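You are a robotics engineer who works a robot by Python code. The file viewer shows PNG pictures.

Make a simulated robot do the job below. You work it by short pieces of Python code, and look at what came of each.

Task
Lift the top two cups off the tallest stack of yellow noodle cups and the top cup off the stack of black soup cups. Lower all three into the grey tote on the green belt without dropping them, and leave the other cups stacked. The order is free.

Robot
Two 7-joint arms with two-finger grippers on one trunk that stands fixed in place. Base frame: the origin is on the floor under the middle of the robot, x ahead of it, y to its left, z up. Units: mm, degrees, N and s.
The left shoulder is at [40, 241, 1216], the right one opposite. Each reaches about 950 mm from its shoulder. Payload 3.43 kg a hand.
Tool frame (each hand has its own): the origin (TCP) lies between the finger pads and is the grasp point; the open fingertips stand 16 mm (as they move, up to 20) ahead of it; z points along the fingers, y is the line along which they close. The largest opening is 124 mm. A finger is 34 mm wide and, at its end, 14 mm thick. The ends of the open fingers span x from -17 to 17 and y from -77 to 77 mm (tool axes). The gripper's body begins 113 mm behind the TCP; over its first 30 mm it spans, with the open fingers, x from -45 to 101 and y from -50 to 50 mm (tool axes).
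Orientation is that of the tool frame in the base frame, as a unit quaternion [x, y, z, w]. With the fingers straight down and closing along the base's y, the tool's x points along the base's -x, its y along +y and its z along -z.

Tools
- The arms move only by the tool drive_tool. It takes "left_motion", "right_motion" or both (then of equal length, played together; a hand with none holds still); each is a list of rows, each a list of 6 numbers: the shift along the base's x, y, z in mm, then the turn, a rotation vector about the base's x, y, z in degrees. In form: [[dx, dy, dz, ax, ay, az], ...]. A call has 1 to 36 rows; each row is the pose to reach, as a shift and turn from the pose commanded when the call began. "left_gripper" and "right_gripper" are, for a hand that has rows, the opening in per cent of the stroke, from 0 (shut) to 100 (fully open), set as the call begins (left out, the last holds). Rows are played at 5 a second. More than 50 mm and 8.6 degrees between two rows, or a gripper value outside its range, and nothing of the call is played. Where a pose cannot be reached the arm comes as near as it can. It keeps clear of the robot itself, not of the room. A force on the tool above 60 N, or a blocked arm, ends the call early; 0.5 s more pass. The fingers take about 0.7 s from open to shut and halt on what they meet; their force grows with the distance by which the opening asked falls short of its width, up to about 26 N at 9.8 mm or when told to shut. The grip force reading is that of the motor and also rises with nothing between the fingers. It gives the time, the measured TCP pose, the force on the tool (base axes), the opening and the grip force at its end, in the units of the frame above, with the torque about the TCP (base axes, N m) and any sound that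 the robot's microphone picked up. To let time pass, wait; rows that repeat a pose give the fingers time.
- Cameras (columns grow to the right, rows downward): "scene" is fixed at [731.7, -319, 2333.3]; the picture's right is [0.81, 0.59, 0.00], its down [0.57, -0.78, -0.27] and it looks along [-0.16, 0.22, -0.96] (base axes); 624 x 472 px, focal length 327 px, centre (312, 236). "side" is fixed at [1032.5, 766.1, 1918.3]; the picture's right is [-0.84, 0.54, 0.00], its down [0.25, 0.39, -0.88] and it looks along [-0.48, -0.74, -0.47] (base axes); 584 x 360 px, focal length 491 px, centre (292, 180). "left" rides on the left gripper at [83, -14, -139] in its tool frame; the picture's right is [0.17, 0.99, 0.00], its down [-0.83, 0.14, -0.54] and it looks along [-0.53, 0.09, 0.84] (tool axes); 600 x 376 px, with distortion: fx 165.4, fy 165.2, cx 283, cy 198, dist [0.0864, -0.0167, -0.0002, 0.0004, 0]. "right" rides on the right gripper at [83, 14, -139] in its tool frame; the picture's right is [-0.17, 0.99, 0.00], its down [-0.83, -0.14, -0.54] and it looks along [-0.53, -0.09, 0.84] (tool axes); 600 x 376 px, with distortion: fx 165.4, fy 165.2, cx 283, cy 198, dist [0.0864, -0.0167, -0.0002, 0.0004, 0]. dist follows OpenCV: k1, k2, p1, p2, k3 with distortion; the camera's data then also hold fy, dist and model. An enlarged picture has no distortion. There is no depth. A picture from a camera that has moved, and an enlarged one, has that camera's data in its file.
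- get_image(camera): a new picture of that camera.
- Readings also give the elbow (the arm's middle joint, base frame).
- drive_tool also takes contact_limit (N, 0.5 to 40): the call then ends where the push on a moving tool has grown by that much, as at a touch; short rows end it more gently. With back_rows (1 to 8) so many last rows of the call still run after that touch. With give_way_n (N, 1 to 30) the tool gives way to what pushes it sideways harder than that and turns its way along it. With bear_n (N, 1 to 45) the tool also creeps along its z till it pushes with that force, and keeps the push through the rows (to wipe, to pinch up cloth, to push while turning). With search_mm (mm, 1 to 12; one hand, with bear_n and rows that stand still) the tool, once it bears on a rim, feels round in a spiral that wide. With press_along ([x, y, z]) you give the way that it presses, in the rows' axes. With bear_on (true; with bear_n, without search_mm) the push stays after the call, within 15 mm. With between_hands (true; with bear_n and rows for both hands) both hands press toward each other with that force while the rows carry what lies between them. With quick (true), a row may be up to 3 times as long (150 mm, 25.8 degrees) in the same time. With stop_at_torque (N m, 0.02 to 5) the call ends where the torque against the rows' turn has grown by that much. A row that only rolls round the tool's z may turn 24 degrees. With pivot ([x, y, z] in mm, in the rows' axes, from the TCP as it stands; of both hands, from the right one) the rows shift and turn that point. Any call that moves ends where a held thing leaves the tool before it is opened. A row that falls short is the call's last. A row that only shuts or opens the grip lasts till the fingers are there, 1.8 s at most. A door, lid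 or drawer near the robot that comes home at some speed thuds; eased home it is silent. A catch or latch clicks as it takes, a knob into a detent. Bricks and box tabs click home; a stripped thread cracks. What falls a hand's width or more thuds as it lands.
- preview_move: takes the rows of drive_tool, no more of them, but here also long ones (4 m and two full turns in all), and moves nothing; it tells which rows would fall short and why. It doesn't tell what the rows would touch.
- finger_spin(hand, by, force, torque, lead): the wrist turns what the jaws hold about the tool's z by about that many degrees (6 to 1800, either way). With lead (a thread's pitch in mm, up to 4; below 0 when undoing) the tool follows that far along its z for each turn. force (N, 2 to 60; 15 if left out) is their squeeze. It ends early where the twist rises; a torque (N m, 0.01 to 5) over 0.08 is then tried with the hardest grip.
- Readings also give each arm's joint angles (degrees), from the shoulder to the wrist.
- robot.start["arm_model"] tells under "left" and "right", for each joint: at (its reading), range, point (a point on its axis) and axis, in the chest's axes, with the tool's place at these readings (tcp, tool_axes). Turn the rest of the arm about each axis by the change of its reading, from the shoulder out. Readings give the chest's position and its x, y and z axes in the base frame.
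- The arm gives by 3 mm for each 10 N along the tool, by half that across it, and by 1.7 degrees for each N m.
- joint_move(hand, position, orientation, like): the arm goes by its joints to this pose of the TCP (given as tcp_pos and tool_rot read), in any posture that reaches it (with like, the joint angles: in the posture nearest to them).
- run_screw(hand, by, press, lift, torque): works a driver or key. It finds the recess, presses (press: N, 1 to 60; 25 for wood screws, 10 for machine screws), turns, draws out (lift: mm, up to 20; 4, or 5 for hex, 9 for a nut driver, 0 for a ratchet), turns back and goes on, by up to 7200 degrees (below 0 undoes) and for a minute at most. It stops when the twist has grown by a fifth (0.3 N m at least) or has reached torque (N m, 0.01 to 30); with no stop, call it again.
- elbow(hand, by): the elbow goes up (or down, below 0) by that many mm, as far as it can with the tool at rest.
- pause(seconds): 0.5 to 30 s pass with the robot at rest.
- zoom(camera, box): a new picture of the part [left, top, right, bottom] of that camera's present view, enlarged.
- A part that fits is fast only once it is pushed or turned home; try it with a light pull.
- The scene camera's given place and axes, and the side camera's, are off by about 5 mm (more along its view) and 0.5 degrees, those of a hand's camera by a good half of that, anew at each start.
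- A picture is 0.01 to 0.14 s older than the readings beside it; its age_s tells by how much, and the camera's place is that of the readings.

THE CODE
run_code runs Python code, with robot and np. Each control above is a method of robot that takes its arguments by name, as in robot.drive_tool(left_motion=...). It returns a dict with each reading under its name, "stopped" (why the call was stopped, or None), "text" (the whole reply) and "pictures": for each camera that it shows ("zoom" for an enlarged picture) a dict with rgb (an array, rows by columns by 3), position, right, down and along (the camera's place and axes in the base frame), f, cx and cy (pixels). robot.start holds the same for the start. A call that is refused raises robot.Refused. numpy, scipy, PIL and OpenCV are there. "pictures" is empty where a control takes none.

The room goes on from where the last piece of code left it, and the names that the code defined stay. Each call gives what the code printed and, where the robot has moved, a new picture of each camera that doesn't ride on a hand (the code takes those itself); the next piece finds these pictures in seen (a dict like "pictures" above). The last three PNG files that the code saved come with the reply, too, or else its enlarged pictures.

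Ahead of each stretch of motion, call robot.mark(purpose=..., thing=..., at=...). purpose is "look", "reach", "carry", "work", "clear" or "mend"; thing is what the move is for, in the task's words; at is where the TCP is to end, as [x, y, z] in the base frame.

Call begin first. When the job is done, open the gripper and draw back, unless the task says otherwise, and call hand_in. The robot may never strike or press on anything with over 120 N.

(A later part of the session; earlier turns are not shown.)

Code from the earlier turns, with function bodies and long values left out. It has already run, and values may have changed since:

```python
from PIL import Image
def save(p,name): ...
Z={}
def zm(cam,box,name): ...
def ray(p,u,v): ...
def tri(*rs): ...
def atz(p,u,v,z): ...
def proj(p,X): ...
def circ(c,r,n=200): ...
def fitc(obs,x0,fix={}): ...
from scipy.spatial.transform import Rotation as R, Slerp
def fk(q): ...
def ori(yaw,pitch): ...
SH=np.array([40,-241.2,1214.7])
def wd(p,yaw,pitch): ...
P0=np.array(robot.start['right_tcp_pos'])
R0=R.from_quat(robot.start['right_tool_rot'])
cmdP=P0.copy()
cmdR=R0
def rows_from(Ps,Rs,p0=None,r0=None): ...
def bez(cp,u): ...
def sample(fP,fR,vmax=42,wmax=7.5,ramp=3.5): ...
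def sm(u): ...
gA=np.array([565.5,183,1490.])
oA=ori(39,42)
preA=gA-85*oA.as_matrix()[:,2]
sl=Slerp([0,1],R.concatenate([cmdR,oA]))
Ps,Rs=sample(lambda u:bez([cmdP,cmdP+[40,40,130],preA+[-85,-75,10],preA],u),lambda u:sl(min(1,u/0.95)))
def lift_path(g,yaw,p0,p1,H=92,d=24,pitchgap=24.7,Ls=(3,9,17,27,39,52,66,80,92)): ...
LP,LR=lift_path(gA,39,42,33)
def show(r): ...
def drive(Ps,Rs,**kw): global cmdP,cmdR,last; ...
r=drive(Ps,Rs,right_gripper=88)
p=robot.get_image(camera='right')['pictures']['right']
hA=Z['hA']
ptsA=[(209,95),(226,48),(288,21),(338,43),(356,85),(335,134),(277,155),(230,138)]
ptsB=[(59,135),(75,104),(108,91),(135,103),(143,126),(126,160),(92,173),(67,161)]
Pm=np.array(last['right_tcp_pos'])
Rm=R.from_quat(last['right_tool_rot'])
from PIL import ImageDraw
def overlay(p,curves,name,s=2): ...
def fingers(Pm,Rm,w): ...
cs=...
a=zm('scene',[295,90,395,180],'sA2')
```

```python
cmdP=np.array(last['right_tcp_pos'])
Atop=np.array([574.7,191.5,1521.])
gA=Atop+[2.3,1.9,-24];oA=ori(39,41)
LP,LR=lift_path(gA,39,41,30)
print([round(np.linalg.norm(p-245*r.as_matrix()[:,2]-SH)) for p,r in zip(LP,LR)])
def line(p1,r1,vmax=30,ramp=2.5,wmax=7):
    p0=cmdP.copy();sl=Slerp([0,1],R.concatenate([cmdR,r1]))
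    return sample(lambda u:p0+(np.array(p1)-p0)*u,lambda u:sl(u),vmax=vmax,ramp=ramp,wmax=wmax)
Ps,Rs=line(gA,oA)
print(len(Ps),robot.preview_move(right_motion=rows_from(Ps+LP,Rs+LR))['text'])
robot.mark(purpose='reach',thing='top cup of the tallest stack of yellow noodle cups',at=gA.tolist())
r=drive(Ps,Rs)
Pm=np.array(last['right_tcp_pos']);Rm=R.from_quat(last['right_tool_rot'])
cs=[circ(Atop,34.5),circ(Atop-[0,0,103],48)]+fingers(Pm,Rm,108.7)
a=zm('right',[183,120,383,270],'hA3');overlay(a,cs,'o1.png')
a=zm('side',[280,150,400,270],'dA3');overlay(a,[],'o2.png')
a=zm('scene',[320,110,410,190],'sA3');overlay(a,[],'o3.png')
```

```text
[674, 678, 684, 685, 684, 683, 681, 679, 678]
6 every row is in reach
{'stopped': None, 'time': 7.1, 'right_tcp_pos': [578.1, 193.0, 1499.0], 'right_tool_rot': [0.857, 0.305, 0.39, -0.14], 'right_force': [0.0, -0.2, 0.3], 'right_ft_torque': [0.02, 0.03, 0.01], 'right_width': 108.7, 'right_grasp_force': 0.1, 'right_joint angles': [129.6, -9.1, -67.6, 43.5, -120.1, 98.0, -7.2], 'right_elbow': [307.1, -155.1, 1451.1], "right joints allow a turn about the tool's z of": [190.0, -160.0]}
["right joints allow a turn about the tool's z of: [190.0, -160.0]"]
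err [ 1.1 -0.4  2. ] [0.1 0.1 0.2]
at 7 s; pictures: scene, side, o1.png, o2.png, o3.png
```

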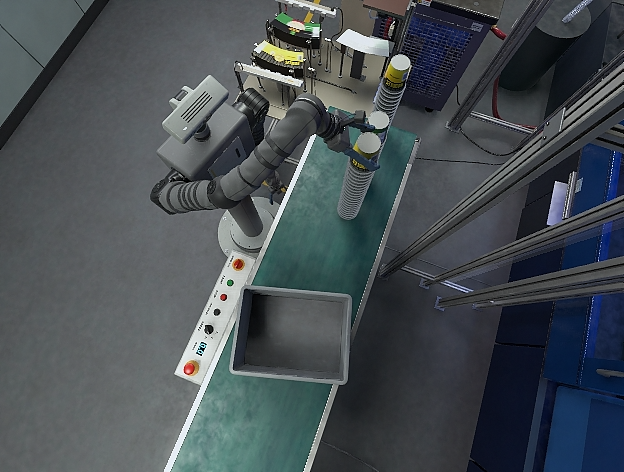

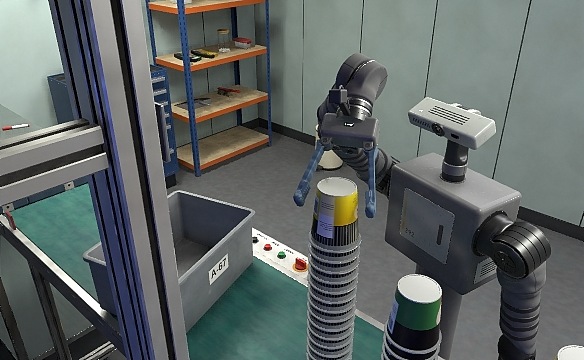

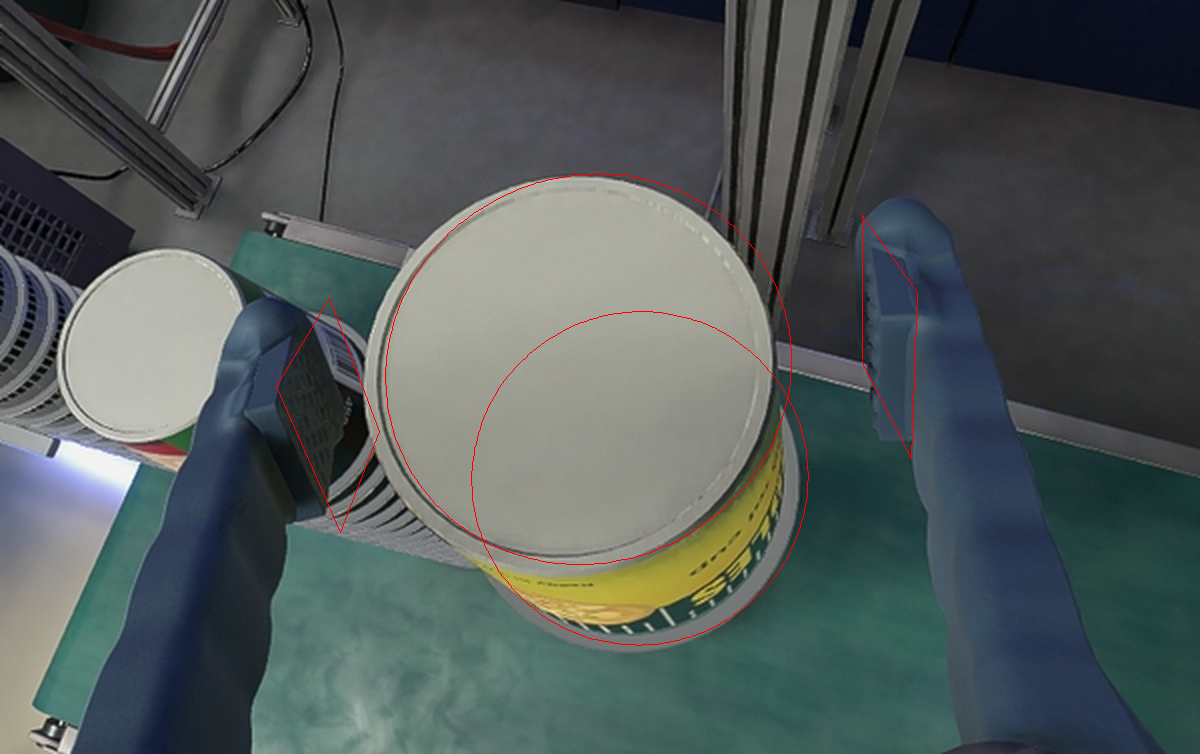

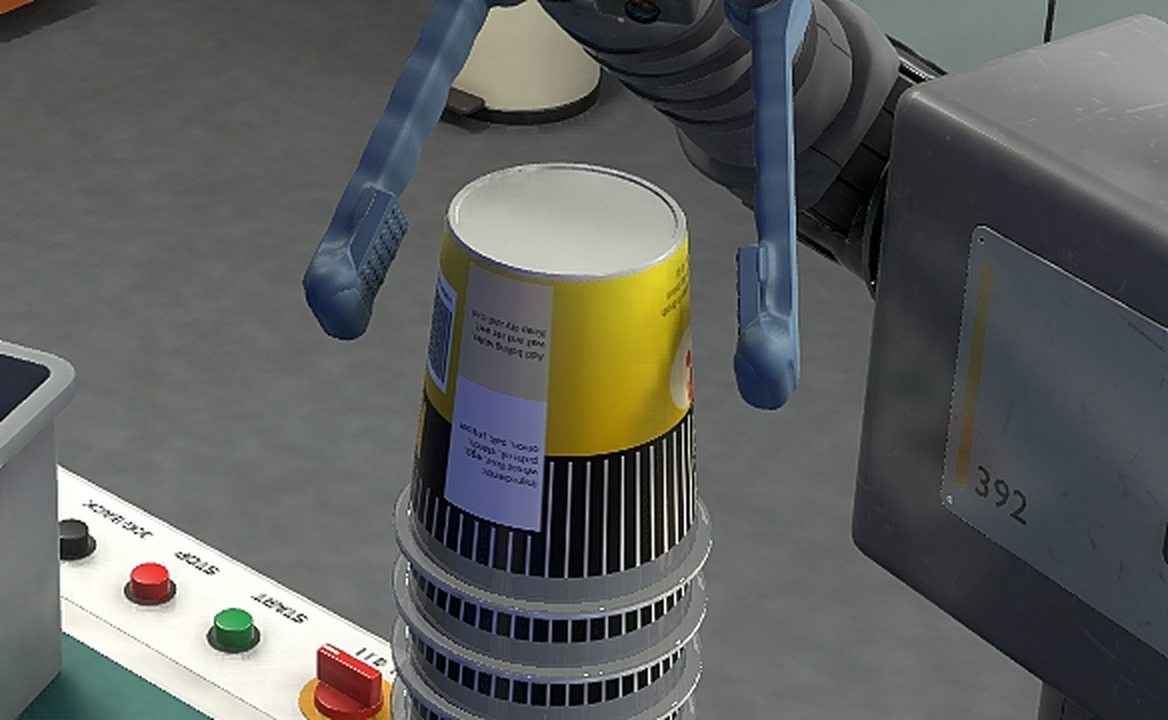

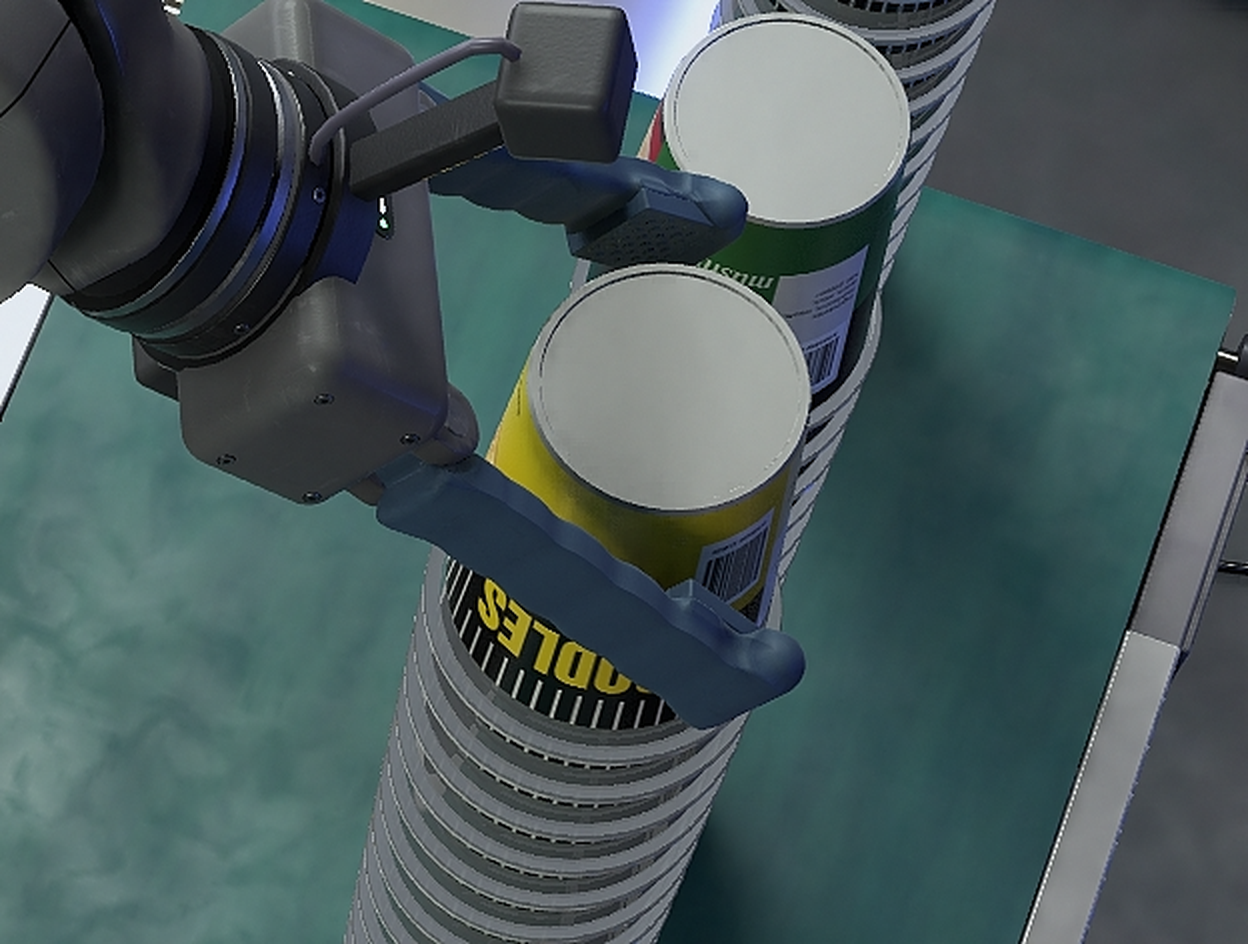

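```python
r=drive([cmdP],[cmdR],right_gripper=57.5)
a=zm('right',[183,120,383,270],'hA4');save(a,'o1.png')
a=zm('side',[280,150,400,270],'dA4');save(a,'o2.png')
```

```text
{'stopped': None, 'time': 7.9, 'right_tcp_pos': [578.1, 193.2, 1498.9], 'right_tool_rot': [0.857, 0.305, 0.39, -0.14], 'right_force': [-0.3, 0.0, -0.2], 'right_mean force': [-0.32, -0.27, 0.0], 'right_ft_torque': [-0.01, 0.02, 0.01], 'right_width': 72.0, 'right_grasp_force': 1.8, 'right_joint angles': [129.5, -9.1, -67.6, 43.6, -120.1, 98.0, -7.1], 'right_elbow': [307.1, -155.1, 1451.1], "right joints allow a turn about the tool's z of": [190.0, -160.0]}
["right joints allow a turn about the tool's z of: [190.0, -160.0]"]
err [ 1.1 -0.2  1.9] [0.1 0.1 0.2]
at 8 s; pictures: scene, side, o1.png, o2.png
```

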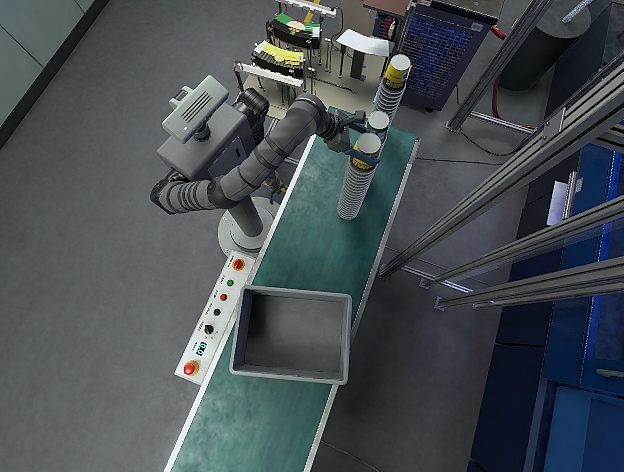

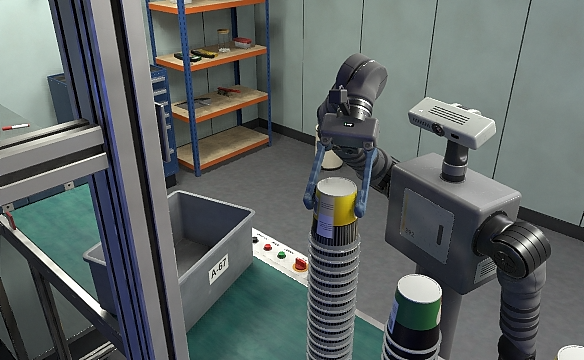

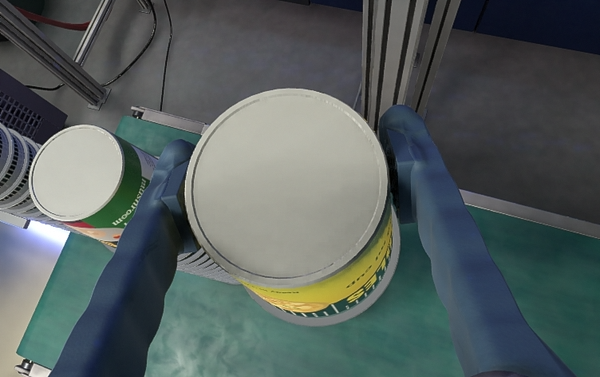

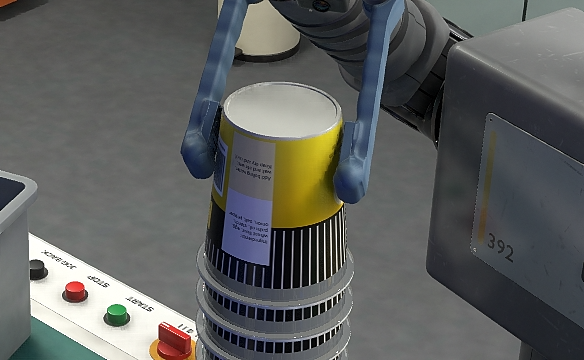

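```python
r=drive([cmdP],[cmdR],right_gripper=54.5)
robot.mark(purpose='carry',thing='top yellow noodle cup',at=LP[-1].tolist())
r=drive(LP[:4],LR[:4])
a=zm('right',[183,120,383,270],'hA5');save(a,'o1.png')
a=zm('side',[280,150,400,270],'dA5');save(a,'o2.png')
```

```text
{'stopped': None, 'time': 8.5, 'right_tcp_pos': [578.1, 193.3, 1498.9], 'right_tool_rot': [0.857, 0.305, 0.39, -0.14], 'right_force': [-1.2, 0.1, -0.5], 'right_mean force': [0.0, 0.34, 0.0], 'right_ft_torque': [0.0, 0.0, 0.01], 'right_width': 71.2, 'right_grasp_force': 7.1, 'right_joint angles': [129.5, -9.1, -67.6, 43.6, -120.1, 98.0, -7.1], 'right_elbow': [307.1, -155.1, 1451.1], "right joints allow a turn about the tool's z of": [190.0, -160.0]}
["right joints allow a turn about the tool's z of: [190.0, -160.0]"]
err [ 1.1 -0.1  1.9] [0.1 0.1 0.2]
{'stopped': None, 'time': 9.9, 'right_tcp_pos': [576.6, 191.6, 1523.4], 'right_tool_rot': [0.854, 0.304, 0.397, -0.143], 'right_force': [-0.6, 0.1, 0.2], 'right_ft_torque': [0.01, 0.03, -0.03], 'right_width': 70.0, 'right_grasp_force': 4.5, 'right_joint angles': [132.7, -11.9, -67.2, 35.3, -118.7, 98.5, -11.8], 'right_elbow': [291.6, -137.7, 1463.7], "right joints allow a turn about the tool's z of": [190.0, -160.0]}
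["right joints allow a turn about the tool's z of: [190.0, -160.0]"]
err [ 0.4 -1.2 -0.6] [0.  0.2 0.3]
at 10 s; pictures: scene, side, o1.png, o2.png
```

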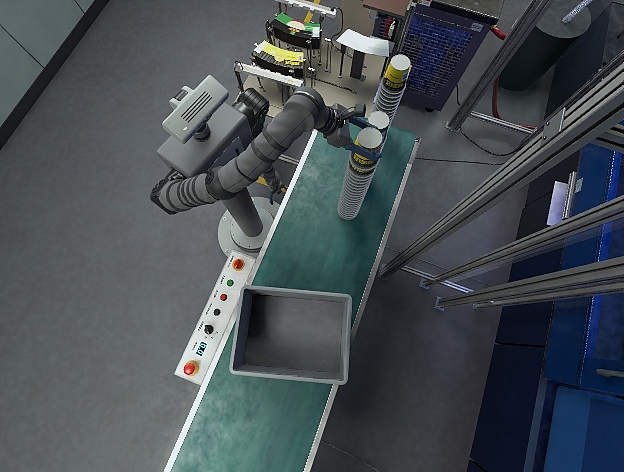

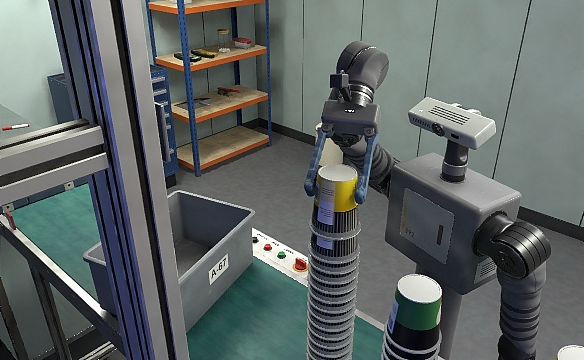

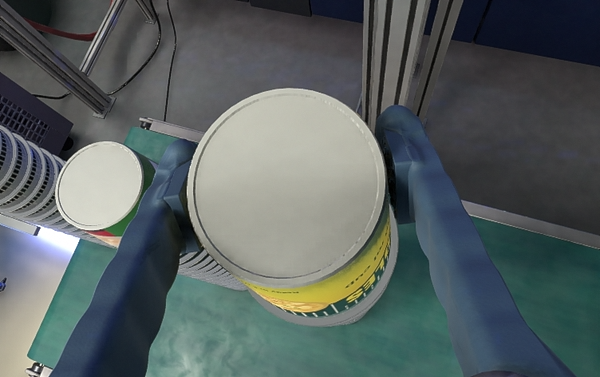

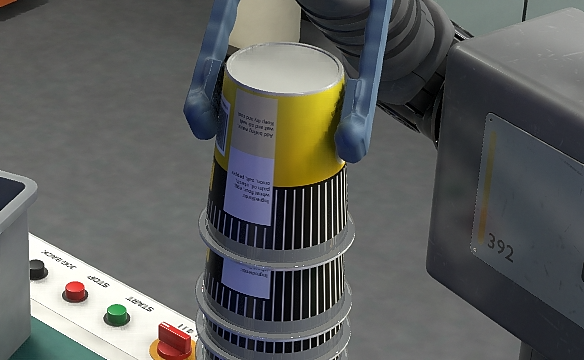

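```python
p=robot.get_image(camera='right')['pictures']['right'];save(p,'o1.png')
a=zm('right',[380,190,600,376],'hT');overlay(a,[np.array([[448,-348,1151],[599,-599,1151],[930,-397,1151],[780,-147,1151],[448,-348,1151]]),np.array([[459,-354,975],[598,-584,975],[914,-394,975],[776,-163,975],[459,-354,975]])],'o2.png')
```

```text
at 10 s; pictures: o1.png, o2.png
```

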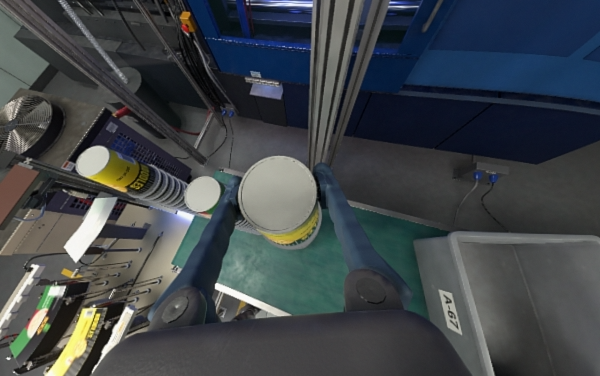

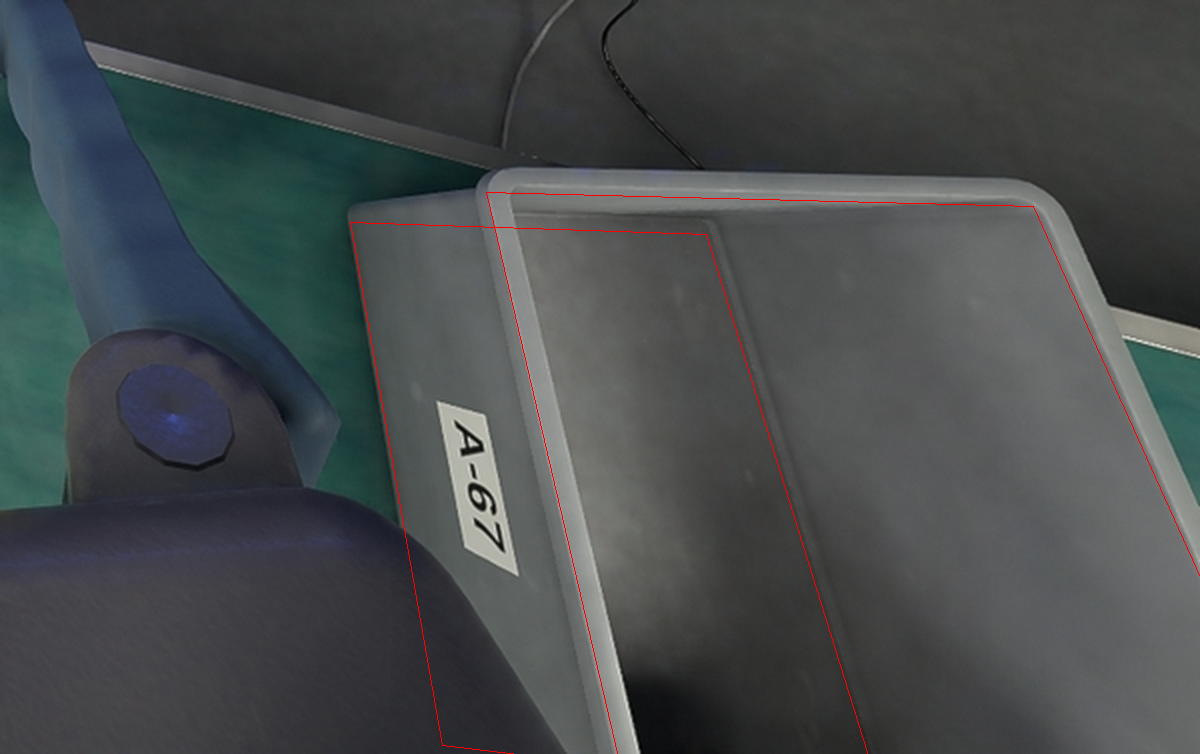

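```python
TC=np.array([698,-368.]);sd=np.array([0.856,0.517]);td=np.array([-0.517,0.856])
def tote(s,t,z): return np.r_[TC+s*sd+t*td,z]
pl1=tote(115,-65,1065);op1=ori(11,41)
top=LP[-1]+[-1,-1,13];otop=ori(39,29)
def carry(top,otop,pl,op,zend,via):
    sl=Slerp([0,1],R.concatenate([otop,op]))
    cp=[top]+via+[np.r_[pl[:2],1400],np.r_[pl[:2],zend]]
    return sample(lambda u:bez(cp,u),lambda u:sl(sm((u-0.05)/0.8)),vmax=44,ramp=3.5)
CP,CR=carry(top,otop,pl1,op1,1170,[top+[20,-200,20],np.r_[pl1[:2]+[-20,0],1540]])
Ps=LP[4:]+[top]+CP;Rs=LR[4:]+[otop]+CR
for p,r in zip(Ps,Rs): print(p.round(),round(np.linalg.norm(p-245*r.as_matrix()[:,2]-SH)),round((p[:2]-TC)@sd),round((p[:2]-TC)@td))
pv=robot.preview_move(right_motion=rows_from(Ps,Rs))['text'];print(len(Ps),pv)
if pv=='every row is in reach':
    robot.mark(purpose='carry',thing='top yellow noodle cup, into the grey tote',at=pl1.tolist())
    r=drive(Ps,Rs)
    p=robot.get_image(camera='right')['pictures']['right'];save(p,'o1.png')
    a=zm('side',[70,80,370,330],'d6');save(a,'o2.png')
    a=zm('scene',[215,270,365,395],'s6');save(a,'o3.png')
```

```text
[ 575.  191. 1536.] 684 184 543
[ 573.  190. 1549.] 683 181 542
[ 570.  188. 1562.] 681 178 542
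[ 567.  185. 1576.] 679 174 541
[ 565.  184. 1588.] 678 172 541
[ 564.  183. 1601.] 683 170 541
[ 565.  177. 1601.] 681 168 535
[ 567.  159. 1602.] 676 161 519
[ 574.  129. 1603.] 669 151 490
[ 585.   89. 1602.] 662 139 449
[ 599.   49. 1599.] 658 131 408
[ 614.    9. 1595.] 657 123 366
[ 631.  -29. 1588.] 657 118 325
[ 648.  -67. 1580.] 659 113 284
[ 666. -104. 1570.] 663 110 243
[ 685. -140. 1558.] 668 107 202
[ 704. -175. 1544.] 673 105 162
[ 724. -208. 1527.] 679 104 123
[ 743. -240. 1508.] 684 104 86
[ 761. -270. 1484.] 688 105 51
[ 779. -297. 1457.] 691 106 19
[ 795. -320. 1425.] 691 107 -9
[ 808. -338. 1389.] 687 109 -31
[ 817. -351. 1350.] 681 111 -47
[ 824. -358. 1309.] 671 113 -57
[ 828. -362. 1267.] 661 114 -62
[ 829. -364. 1224.] 651 115 -64
[ 830. -364. 1194.] 644 115 -65
[ 830. -364. 1176.] 641 115 -65
[ 830. -364. 1170.] 639 115 -65
30 every row is in reach
{'stopped': None, 'time': 16.5, 'right_tcp_pos': [831.1, -364.4, 1171.8], 'right_tool_rot': [0.905, 0.087, 0.413, -0.042], 'right_force': [-0.3, 0.1, -0.4], 'right_ft_torque': [0.04, -0.01, -0.02], 'right_width': 70.0, 'right_grasp_force': 4.9, 'right_joint angles': [90.2, 40.9, -67.7, 58.9, -125.5, 70.8, -14.1], 'right_elbow': [338.0, -460.5, 1228.0], "right joints allow a turn about the tool's z of": [200.0, -160.0]}
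["right joints allow a turn about the tool's z of: [200.0, -160.0]"]
err [ 1.1 -0.2  1.8] [ 0.2 -0.   0.1]
at 17 s; pictures: scene, side, o1.png, o2.png, o3.png
```

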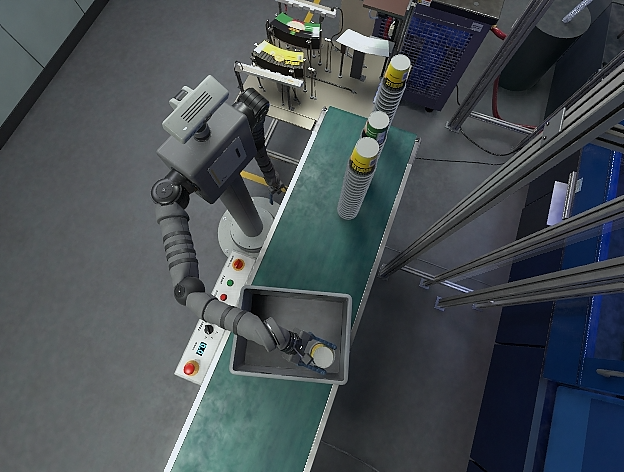

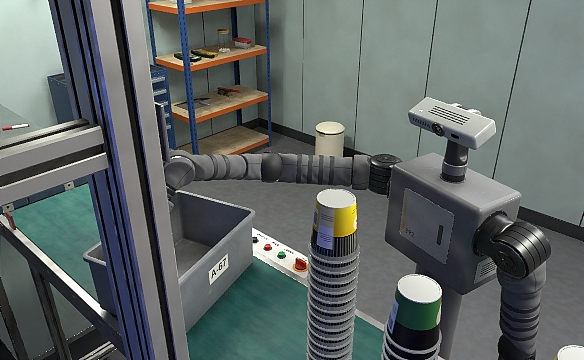

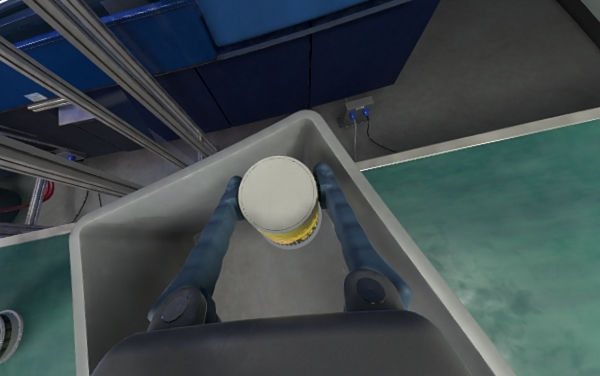

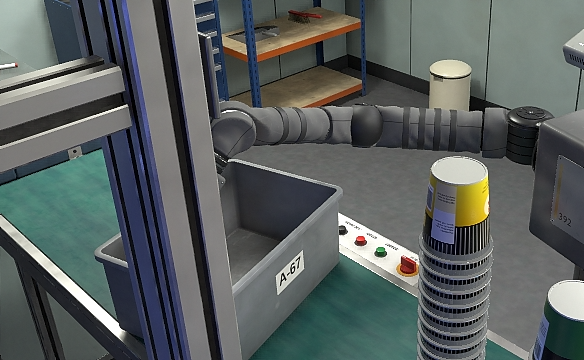

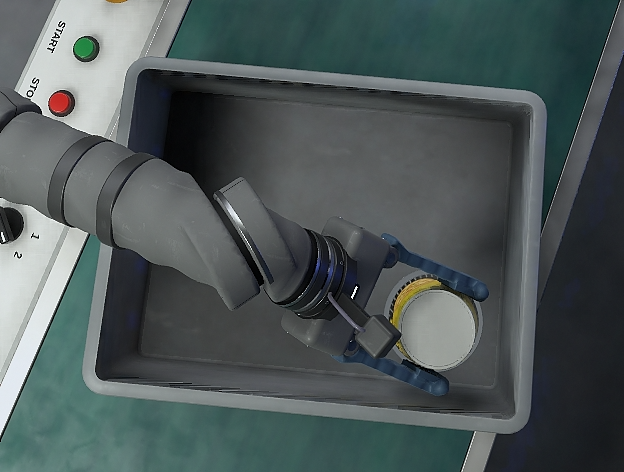

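```python
robot.mark(purpose='carry',thing='top yellow noodle cup, into the grey tote',at=pl1.tolist())
r=robot.elbow(hand='right',by=140);show(r)
def clearance(q):
    p,M,pts=fk(q)
    cs=[tote(s,t,1159) for s,t in((-195,-146),(195,-146),(195,146),(-195,146),(-195,-146))]
    rim=np.concatenate([np.linspace(a,b,100) for a,b in zip(cs[:-1],cs[1:])])
    fa=np.linspace(pts[4],pts[5],30);ha=np.linspace(pts[5],p-113*M[:,2],20)
    return [round(np.linalg.norm(x[:,None]-rim[None],axis=2).min()) for x in (fa,ha)]
print(clearance(r['right_joint angles']))
if r['right_elbow'][2]>1330:
    Ps,Rs=line(pl1+[0,0,22],op1)
    r=drive(Ps,Rs);print(clearance(r['right_joint angles']))
    a=zm('right',[133,90,433,320],'h7');save(a,'o1.png')
    a=zm('side',[70,80,370,330],'d7');save(a,'o2.png')
    a=zm('scene',[285,315,360,390],'s7');save(a,'o3.png')
```

```text
{'stopped': None, 'time': 18.8, 'right_tcp_pos': [831.0, -364.6, 1171.6], 'right_tool_rot': [0.905, 0.087, 0.413, -0.042], 'right_force': [0.3, -0.7, -1.0], 'right_ft_torque': [-0.02, -0.02, 0.03], 'right_width': 70.0, 'right_grasp_force': 4.7, 'right_joint angles': [122.6, 34.4, -140.0, 58.9, -58.4, 37.1, -12.8], 'right_elbow': [315.6, -434.9, 1362.6]}
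[192, 139]
{'stopped': None, 'time': 20.5, 'right_tcp_pos': [832.0, -364.9, 1089.1], 'right_tool_rot': [0.905, 0.088, 0.413, -0.042], 'right_force': [-0.2, 0.2, -1.1], 'right_ft_torque': [0.02, 0.03, -0.02], 'right_width': 70.0, 'right_grasp_force': 4.8, 'right_joint angles': [110.4, 39.9, -125.8, 61.9, -79.1, 34.4, -2.1], 'right_elbow': [323.4, -455.8, 1301.1], "right joints allow a turn about the tool's z of": [180.0, -170.0]}
["right joints allow a turn about the tool's z of: [180.0, -170.0]"]
err [ 2.  -0.7  2.1] [ 0.2 -0.   0.2]
[115, 108]
at 21 s; pictures: scene, side, o1.png, o2.png, o3.png
```

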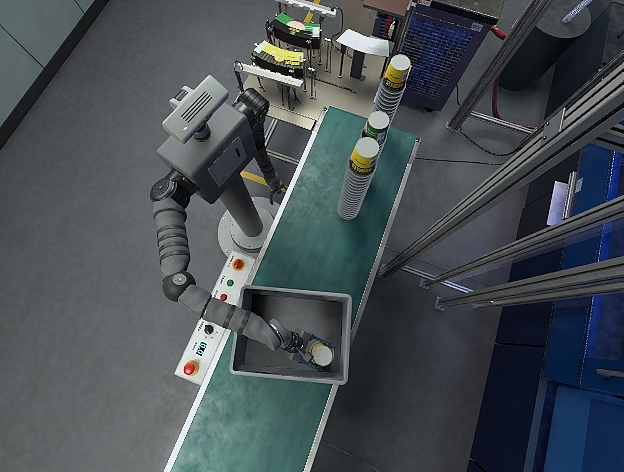

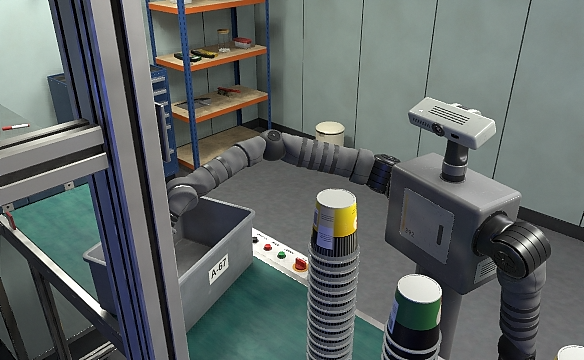

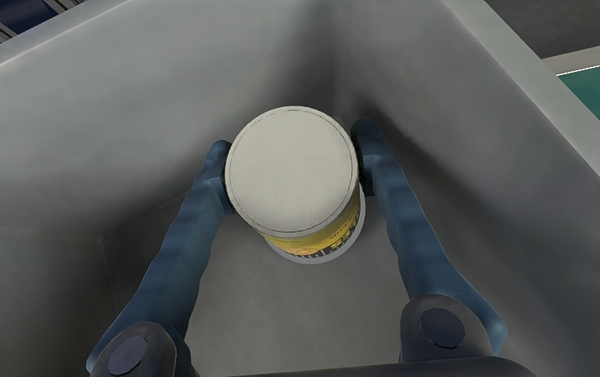

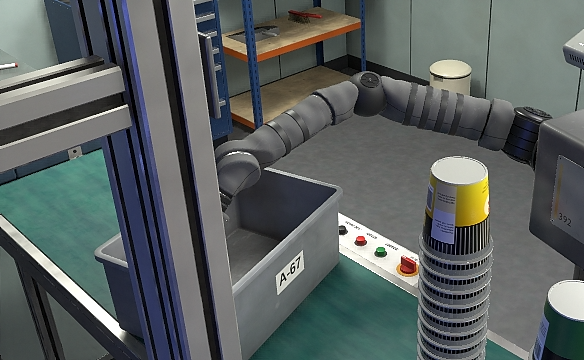

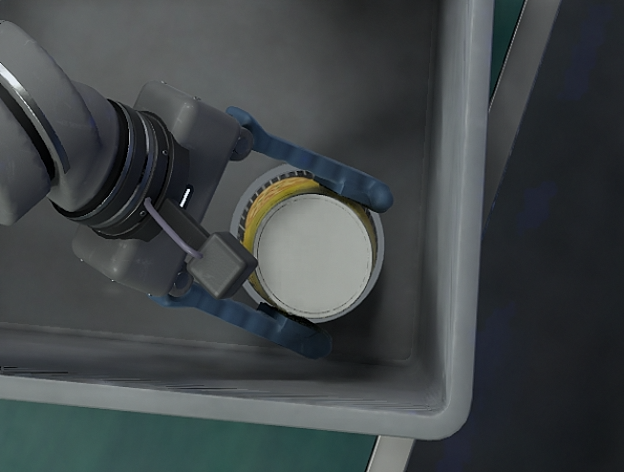

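```python
dz=[5,10,14,17,20,23,26,29,32,35]
r=drive([cmdP-[0,0,d] for d in dz],[cmdR]*len(dz),contact_limit=2.0)
a=zm('right',[133,90,433,320],'h8');save(a,'o1.png')
a=zm('scene',[285,315,360,390],'s8');save(a,'o3.png')
```

```text
{'stopped': "stopped in row 8 (right hand): the force on the tool changed by as much as was asked; the commanded pose now lies on the row's line, as far along as the tool got", 'time': 22.5, 'right_tcp_pos': [831.7, -366.0, 1068.7], 'right_tool_rot': [0.905, 0.088, 0.413, -0.042], 'right_force': [0.2, -0.3, 0.6], 'right_ft_torque': [-0.1, 0.01, -0.01], 'right_width': 70.0, 'right_grasp_force': 4.7, 'right_joint angles': [108.6, 40.1, -125.8, 62.3, -79.8, 32.2, -0.6], 'right_elbow': [327.7, -458.1, 1292.1], "right joints allow a turn about the tool's z of": [180.0, -170.0]}
["right joints allow a turn about the tool's z of: [180.0, -170.0]", "stopped in row 8 (right hand): the force on the tool changed by as much as was asked; the commanded pose now lies on the row's line, as far along as the tool got"]
err [ 1.7 -1.8 16.7] [ 0.2 -0.   0.2]
at 23 s; pictures: scene, side, o1.png, o3.png
```

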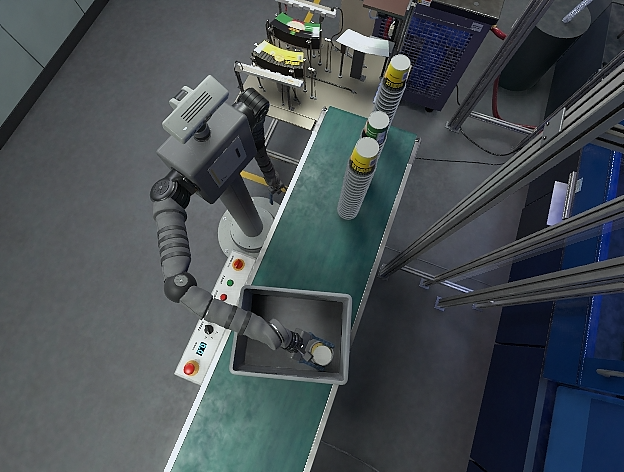

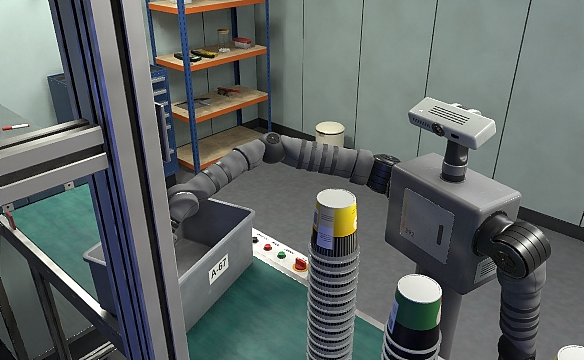

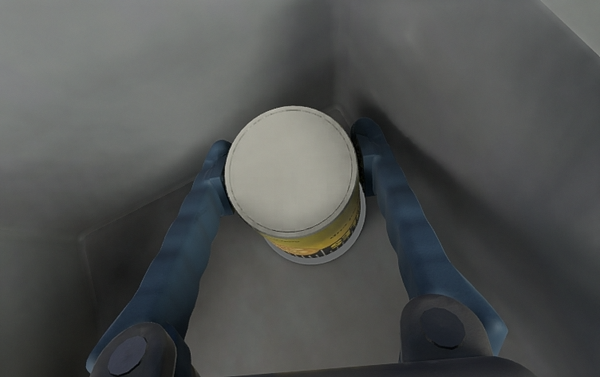

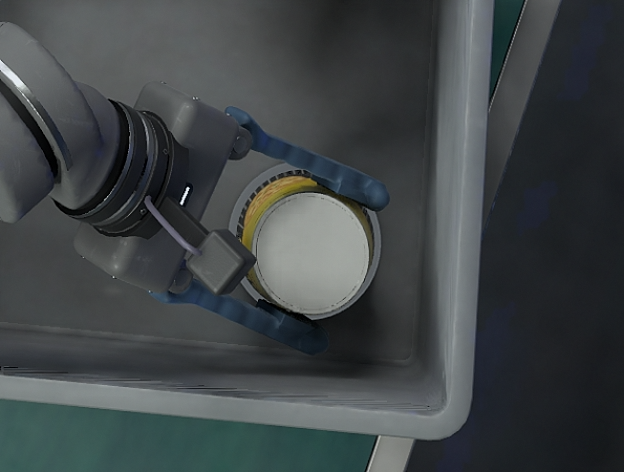

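```python
A2top=Atop-[0,0,24.7]
gA2=A2top+[2.3,1.9,-24];oA2=ori(39,43);preA2=gA2-85*oA2.as_matrix()[:,2]
def back_path(pre,o,via):
    p0=cmdP.copy();sl=Slerp([0,1],R.concatenate([cmdR,o]))
    b=-cmdR.as_matrix()[:,2]*[1,1,0];b/=np.linalg.norm(b)
    cp=[p0,p0+b*15+[0,0,250],np.r_[(p0+b*50)[:2],1480]]+via+[pre]
    return sample(lambda u:bez(cp,u),lambda u:sl(sm((u-0.15)/0.8)),vmax=44,ramp=3.5)
Ps,Rs=back_path(preA2,oA2,[preA2+[-10,-130,50]])
for p,r in zip(Ps,Rs): print(p.round(),round(np.linalg.norm(p-245*r.as_matrix()[:,2]-SH)),round((p[:2]-TC)@sd),round((p[:2]-TC)@td))
pv=robot.preview_move(right_motion=rows_from(Ps,Rs))['text'];print(len(Ps),pv)
robot.mark(purpose='clear',thing='first yellow noodle cup in the grey tote',at=cmdP.tolist())
r=drive([cmdP],[cmdR],right_gripper=69)
if pv=='every row is in reach' and r['stopped'] is None:
    robot.mark(purpose='reach',thing='second cup of the tallest stack of yellow noodle cups',at=gA2.tolist())
    r=drive(Ps,Rs)
    Pm=np.array(last['right_tcp_pos']);Rm=R.from_quat(last['right_tool_rot'])
    cs=[circ(A2top,34.5),circ(A2top-[0,0,103],48)]+fingers(Pm,Rm,r['right_width'])
    a=zm('right',[193,110,373,250],'h9');overlay(a,cs,'o1.png')
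    a=zm('side',[285,165,385,265],'d9');overlay(a,[circ([565.5,183,1514-24.7],34)],'o2.png')
    a=zm('scene',[330,102,410,182],'s9');overlay(a,[circ([565.5,183,1514-24.7],34)],'o3.png')
```

```text
[ 831. -366. 1075.] 631 115 -67
[ 830. -366. 1093.] 631 114 -67
[ 828. -366. 1124.] 631 112 -66
[ 823. -366. 1168.] 633 108 -63
[ 817. -363. 1210.] 636 105 -57
[ 809. -357. 1253.] 639 100 -48
[ 797. -347. 1293.] 642 96 -33
[ 783. -332. 1332.] 644 91 -13
[ 766. -313. 1366.] 644 87 12
[ 747. -289. 1398.] 644 83 42
[ 727. -262. 1425.] 642 80 76
[ 707. -232. 1448.] 640 78 112
[ 685. -200. 1469.] 638 76 150
[ 664. -166. 1486.] 637 75 190
[ 643. -131. 1501.] 635 75 231
[ 623.  -95. 1514.] 635 76 272
[ 603.  -58. 1525.] 635 79 314
[ 583.  -20. 1533.] 637 82 357
[ 565.   19. 1539.] 640 87 400
[ 549.   59. 1542.] 644 93 443
[ 536.  100. 1541.] 650 103 485
[ 530.  130. 1537.] 655 114 514
[ 528.  148. 1532.] 658 122 530
[ 529.  154. 1530.] 660 125 535
24 every row is in reach
{'stopped': None, 'time': 23.3, 'right_tcp_pos': [831.7, -365.9, 1068.6], 'right_tool_rot': [0.905, 0.088, 0.413, -0.042], 'right_force': [0.4, 0.1, 0.2], 'right_mean force': [-0.05, 0.4, -0.1], 'right_ft_torque': [-0.01, -0.02, 0.0], 'right_width': 85.4, 'right_grasp_force': 0.1, 'right_joint angles': [108.6, 40.1, -125.8, 62.3, -79.8, 32.2, -0.6], 'right_elbow': [327.7, -458.1, 1292.1], "right joints allow a turn about the tool's z of": [180.0, -170.0]}
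["right joints allow a turn about the tool's z of: [180.0, -170.0]"]
err [ 0.   0.1 -0.1] [0. 0. 0.]
{'stopped': None, 'time': 28.5, 'right_tcp_pos': [527.7, 155.7, 1530.3], 'right_tool_rot': [0.865, 0.305, 0.375, -0.13], 'right_force': [0.9, 0.2, -0.6], 'right_ft_torque': [-0.03, 0.04, -0.01], 'right_width': 85.4, 'right_grasp_force': 0.1, 'right_joint angles': [152.2, -3.1, -108.1, 50.1, -66.6, 83.3, -6.2], 'right_elbow': [218.4, -195.3, 1533.6], "right joints allow a turn about the tool's z of": [190.0, -160.0]}
["right joints allow a turn about the tool's z of: [190.0, -160.0]"]
err [-1.   1.4  0. ] [-0.3  0.  -0.3]
at 29 s; pictures: scene, side, o1.png, o2.png, o3.png
```

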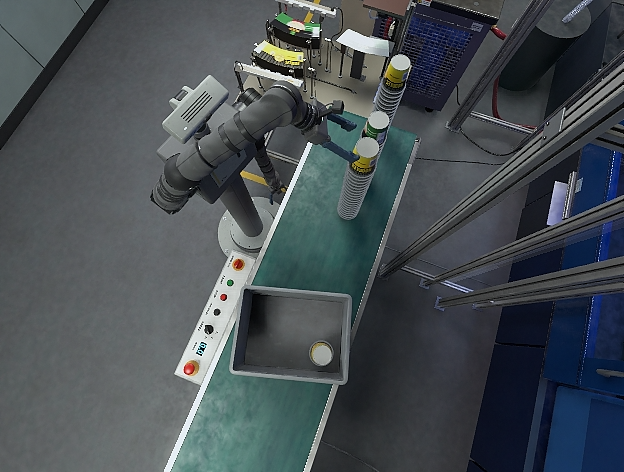

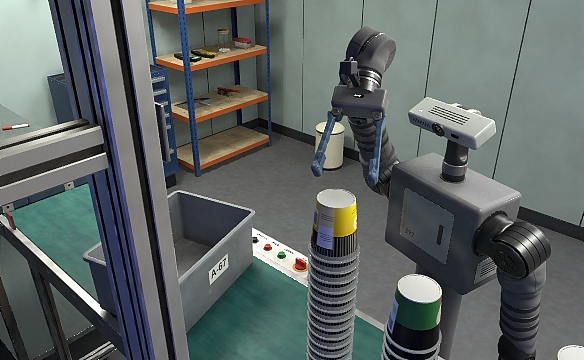

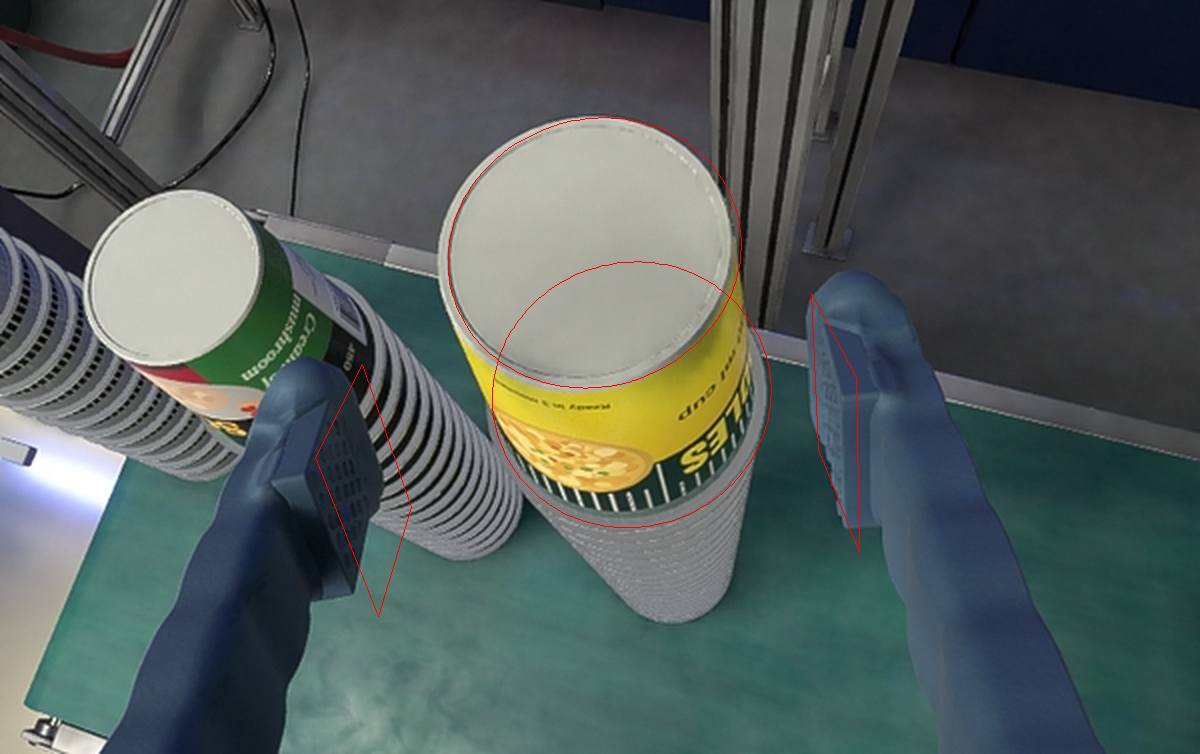

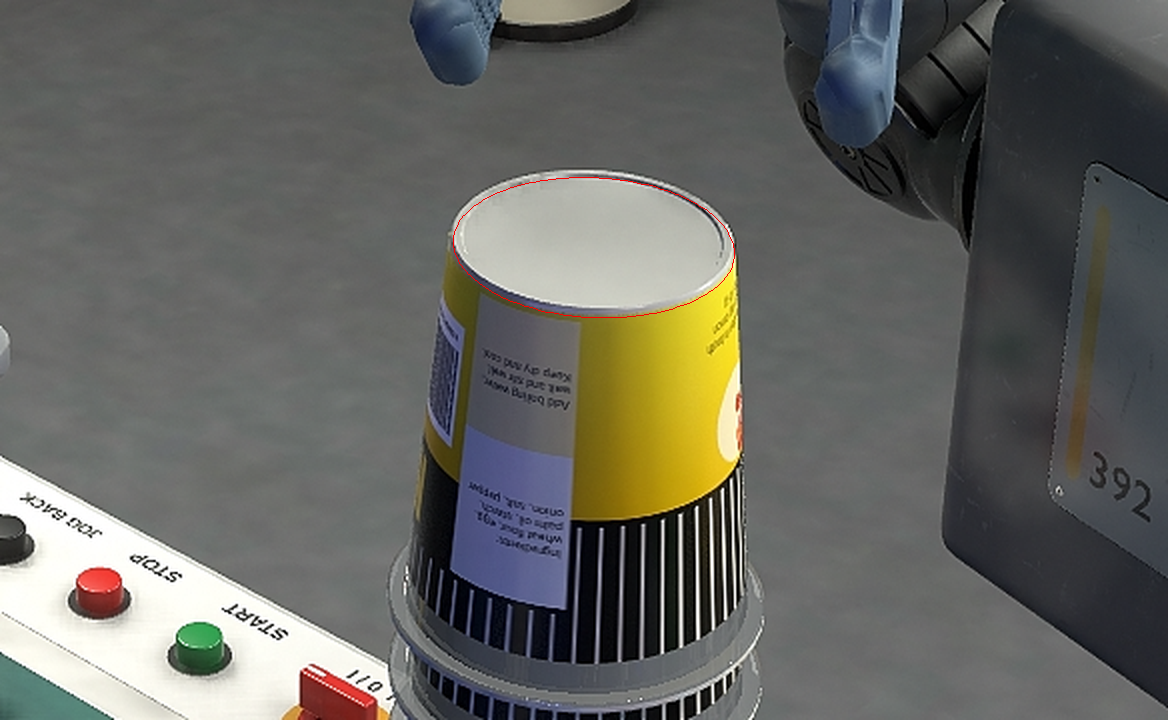

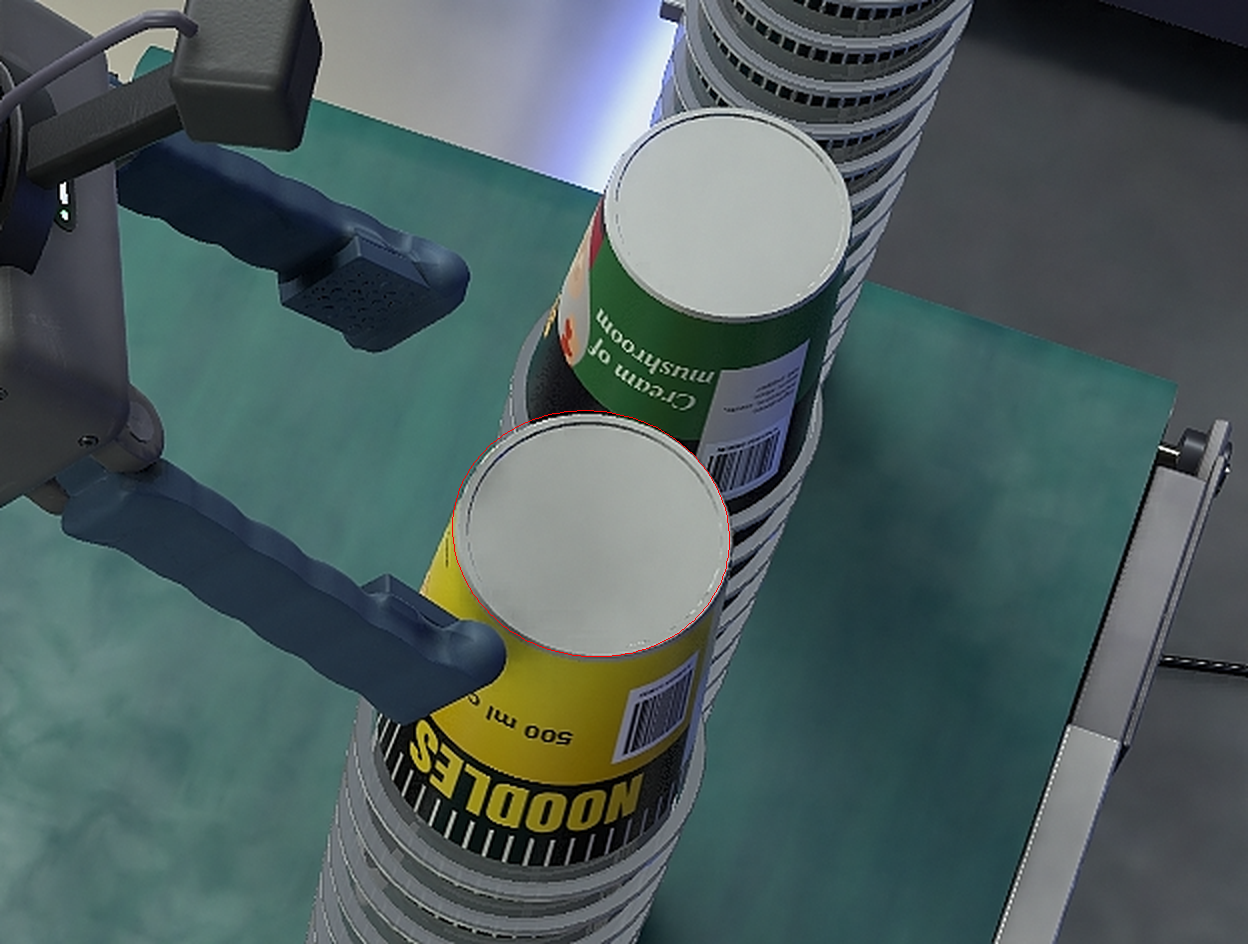

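```python
gA2c=gA2+[1.8,-1.9,0.5]
LP,LR=lift_path(gA2c,39,43,34)
print([round(np.linalg.norm(p-245*r.as_matrix()[:,2]-SH)) for p,r in zip(LP,LR)])
Ps,Rs=line(gA2c,oA2)
pv=robot.preview_move(right_motion=rows_from(Ps+LP,Rs+LR))['text'];print(pv)
if pv=='every row is in reach':
    r=drive(Ps,Rs,right_gripper=82)
    e=np.array(r['right_tcp_pos'])-gA2;print(e)
    if r['stopped'] is None and np.abs(e).max()<4:
        r=drive([cmdP],[cmdR],right_gripper=54.3)
        if r['right_grasp_force']>3.5:
            robot.mark(purpose='carry',thing='second yellow noodle cup',at=LP[-1].tolist())
            r=drive(LP[:4],LR[:4])
a=zm('right',[183,120,383,270],'hA5');save(a,'o1.png')
a=zm('side',[280,150,400,270],'dA5');save(a,'o2.png')
```

```text
[667, 671, 676, 679, 679, 679, 679, 679, 680]
every row is in reach
{'stopped': None, 'time': 30.1, 'right_tcp_pos': [577.2, 191.0, 1471.4], 'right_tool_rot': [0.865, 0.305, 0.375, -0.13], 'right_force': [0.1, 0.1, -0.3], 'right_ft_torque': [0.01, -0.01, 0.05], 'right_width': 101.6, 'right_grasp_force': 0.0, 'right_joint angles': [145.1, -7.6, -109.0, 47.7, -68.0, 76.4, -3.3], 'right_elbow': [256.4, -163.5, 1506.3], "right joints allow a turn about the tool's z of": [180.0, -170.0]}
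["right joints allow a turn about the tool's z of: [180.0, -170.0]"]
err [-1.6 -0.5 -1.4] [-0.3  0.  -0.3]
[ 0.2 -2.4 -0.9]
{'stopped': None, 'time': 30.9, 'right_tcp_pos': [577.1, 191.1, 1471.4], 'right_tool_rot': [0.865, 0.305, 0.375, -0.13], 'right_force': [0.1, 0.0, 0.2], 'right_mean force': [-0.39, 0.18, -0.22], 'right_ft_torque': [0.01, 0.02, -0.01], 'right_width': 72.2, 'right_grasp_force': 9.0, 'right_joint angles': [145.1, -7.6, -109.0, 47.8, -68.1, 76.4, -3.3], 'right_elbow': [256.4, -163.5, 1506.3], "right joints allow a turn about the tool's z of": [180.0, -170.0]}
["right joints allow a turn about the tool's z of: [180.0, -170.0]"]
err [-1.7 -0.4 -1.4] [-0.3  0.  -0.3]
{'stopped': None, 'time': 32.2, 'right_tcp_pos': [575.8, 189.9, 1498.8], 'right_tool_rot': [0.862, 0.304, 0.383, -0.133], 'right_force': [0.4, 0.6, 1.0], 'right_ft_torque': [0.02, 0.0, -0.01], 'right_width': 70.9, 'right_grasp_force': 6.7, 'right_joint angles': [145.6, -9.8, -108.6, 40.9, -67.9, 80.5, -7.8], 'right_elbow': [247.0, -149.9, 1501.2], "right joints allow a turn about the tool's z of": [190.0, -160.0]}
["right joints allow a turn about the tool's z of: [190.0, -160.0]"]
err [-2.4 -1.1 -1. ] [-0.2 -0.1 -0.2]
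at 32 s; pictures: scene, side, o1.png, o2.png
```

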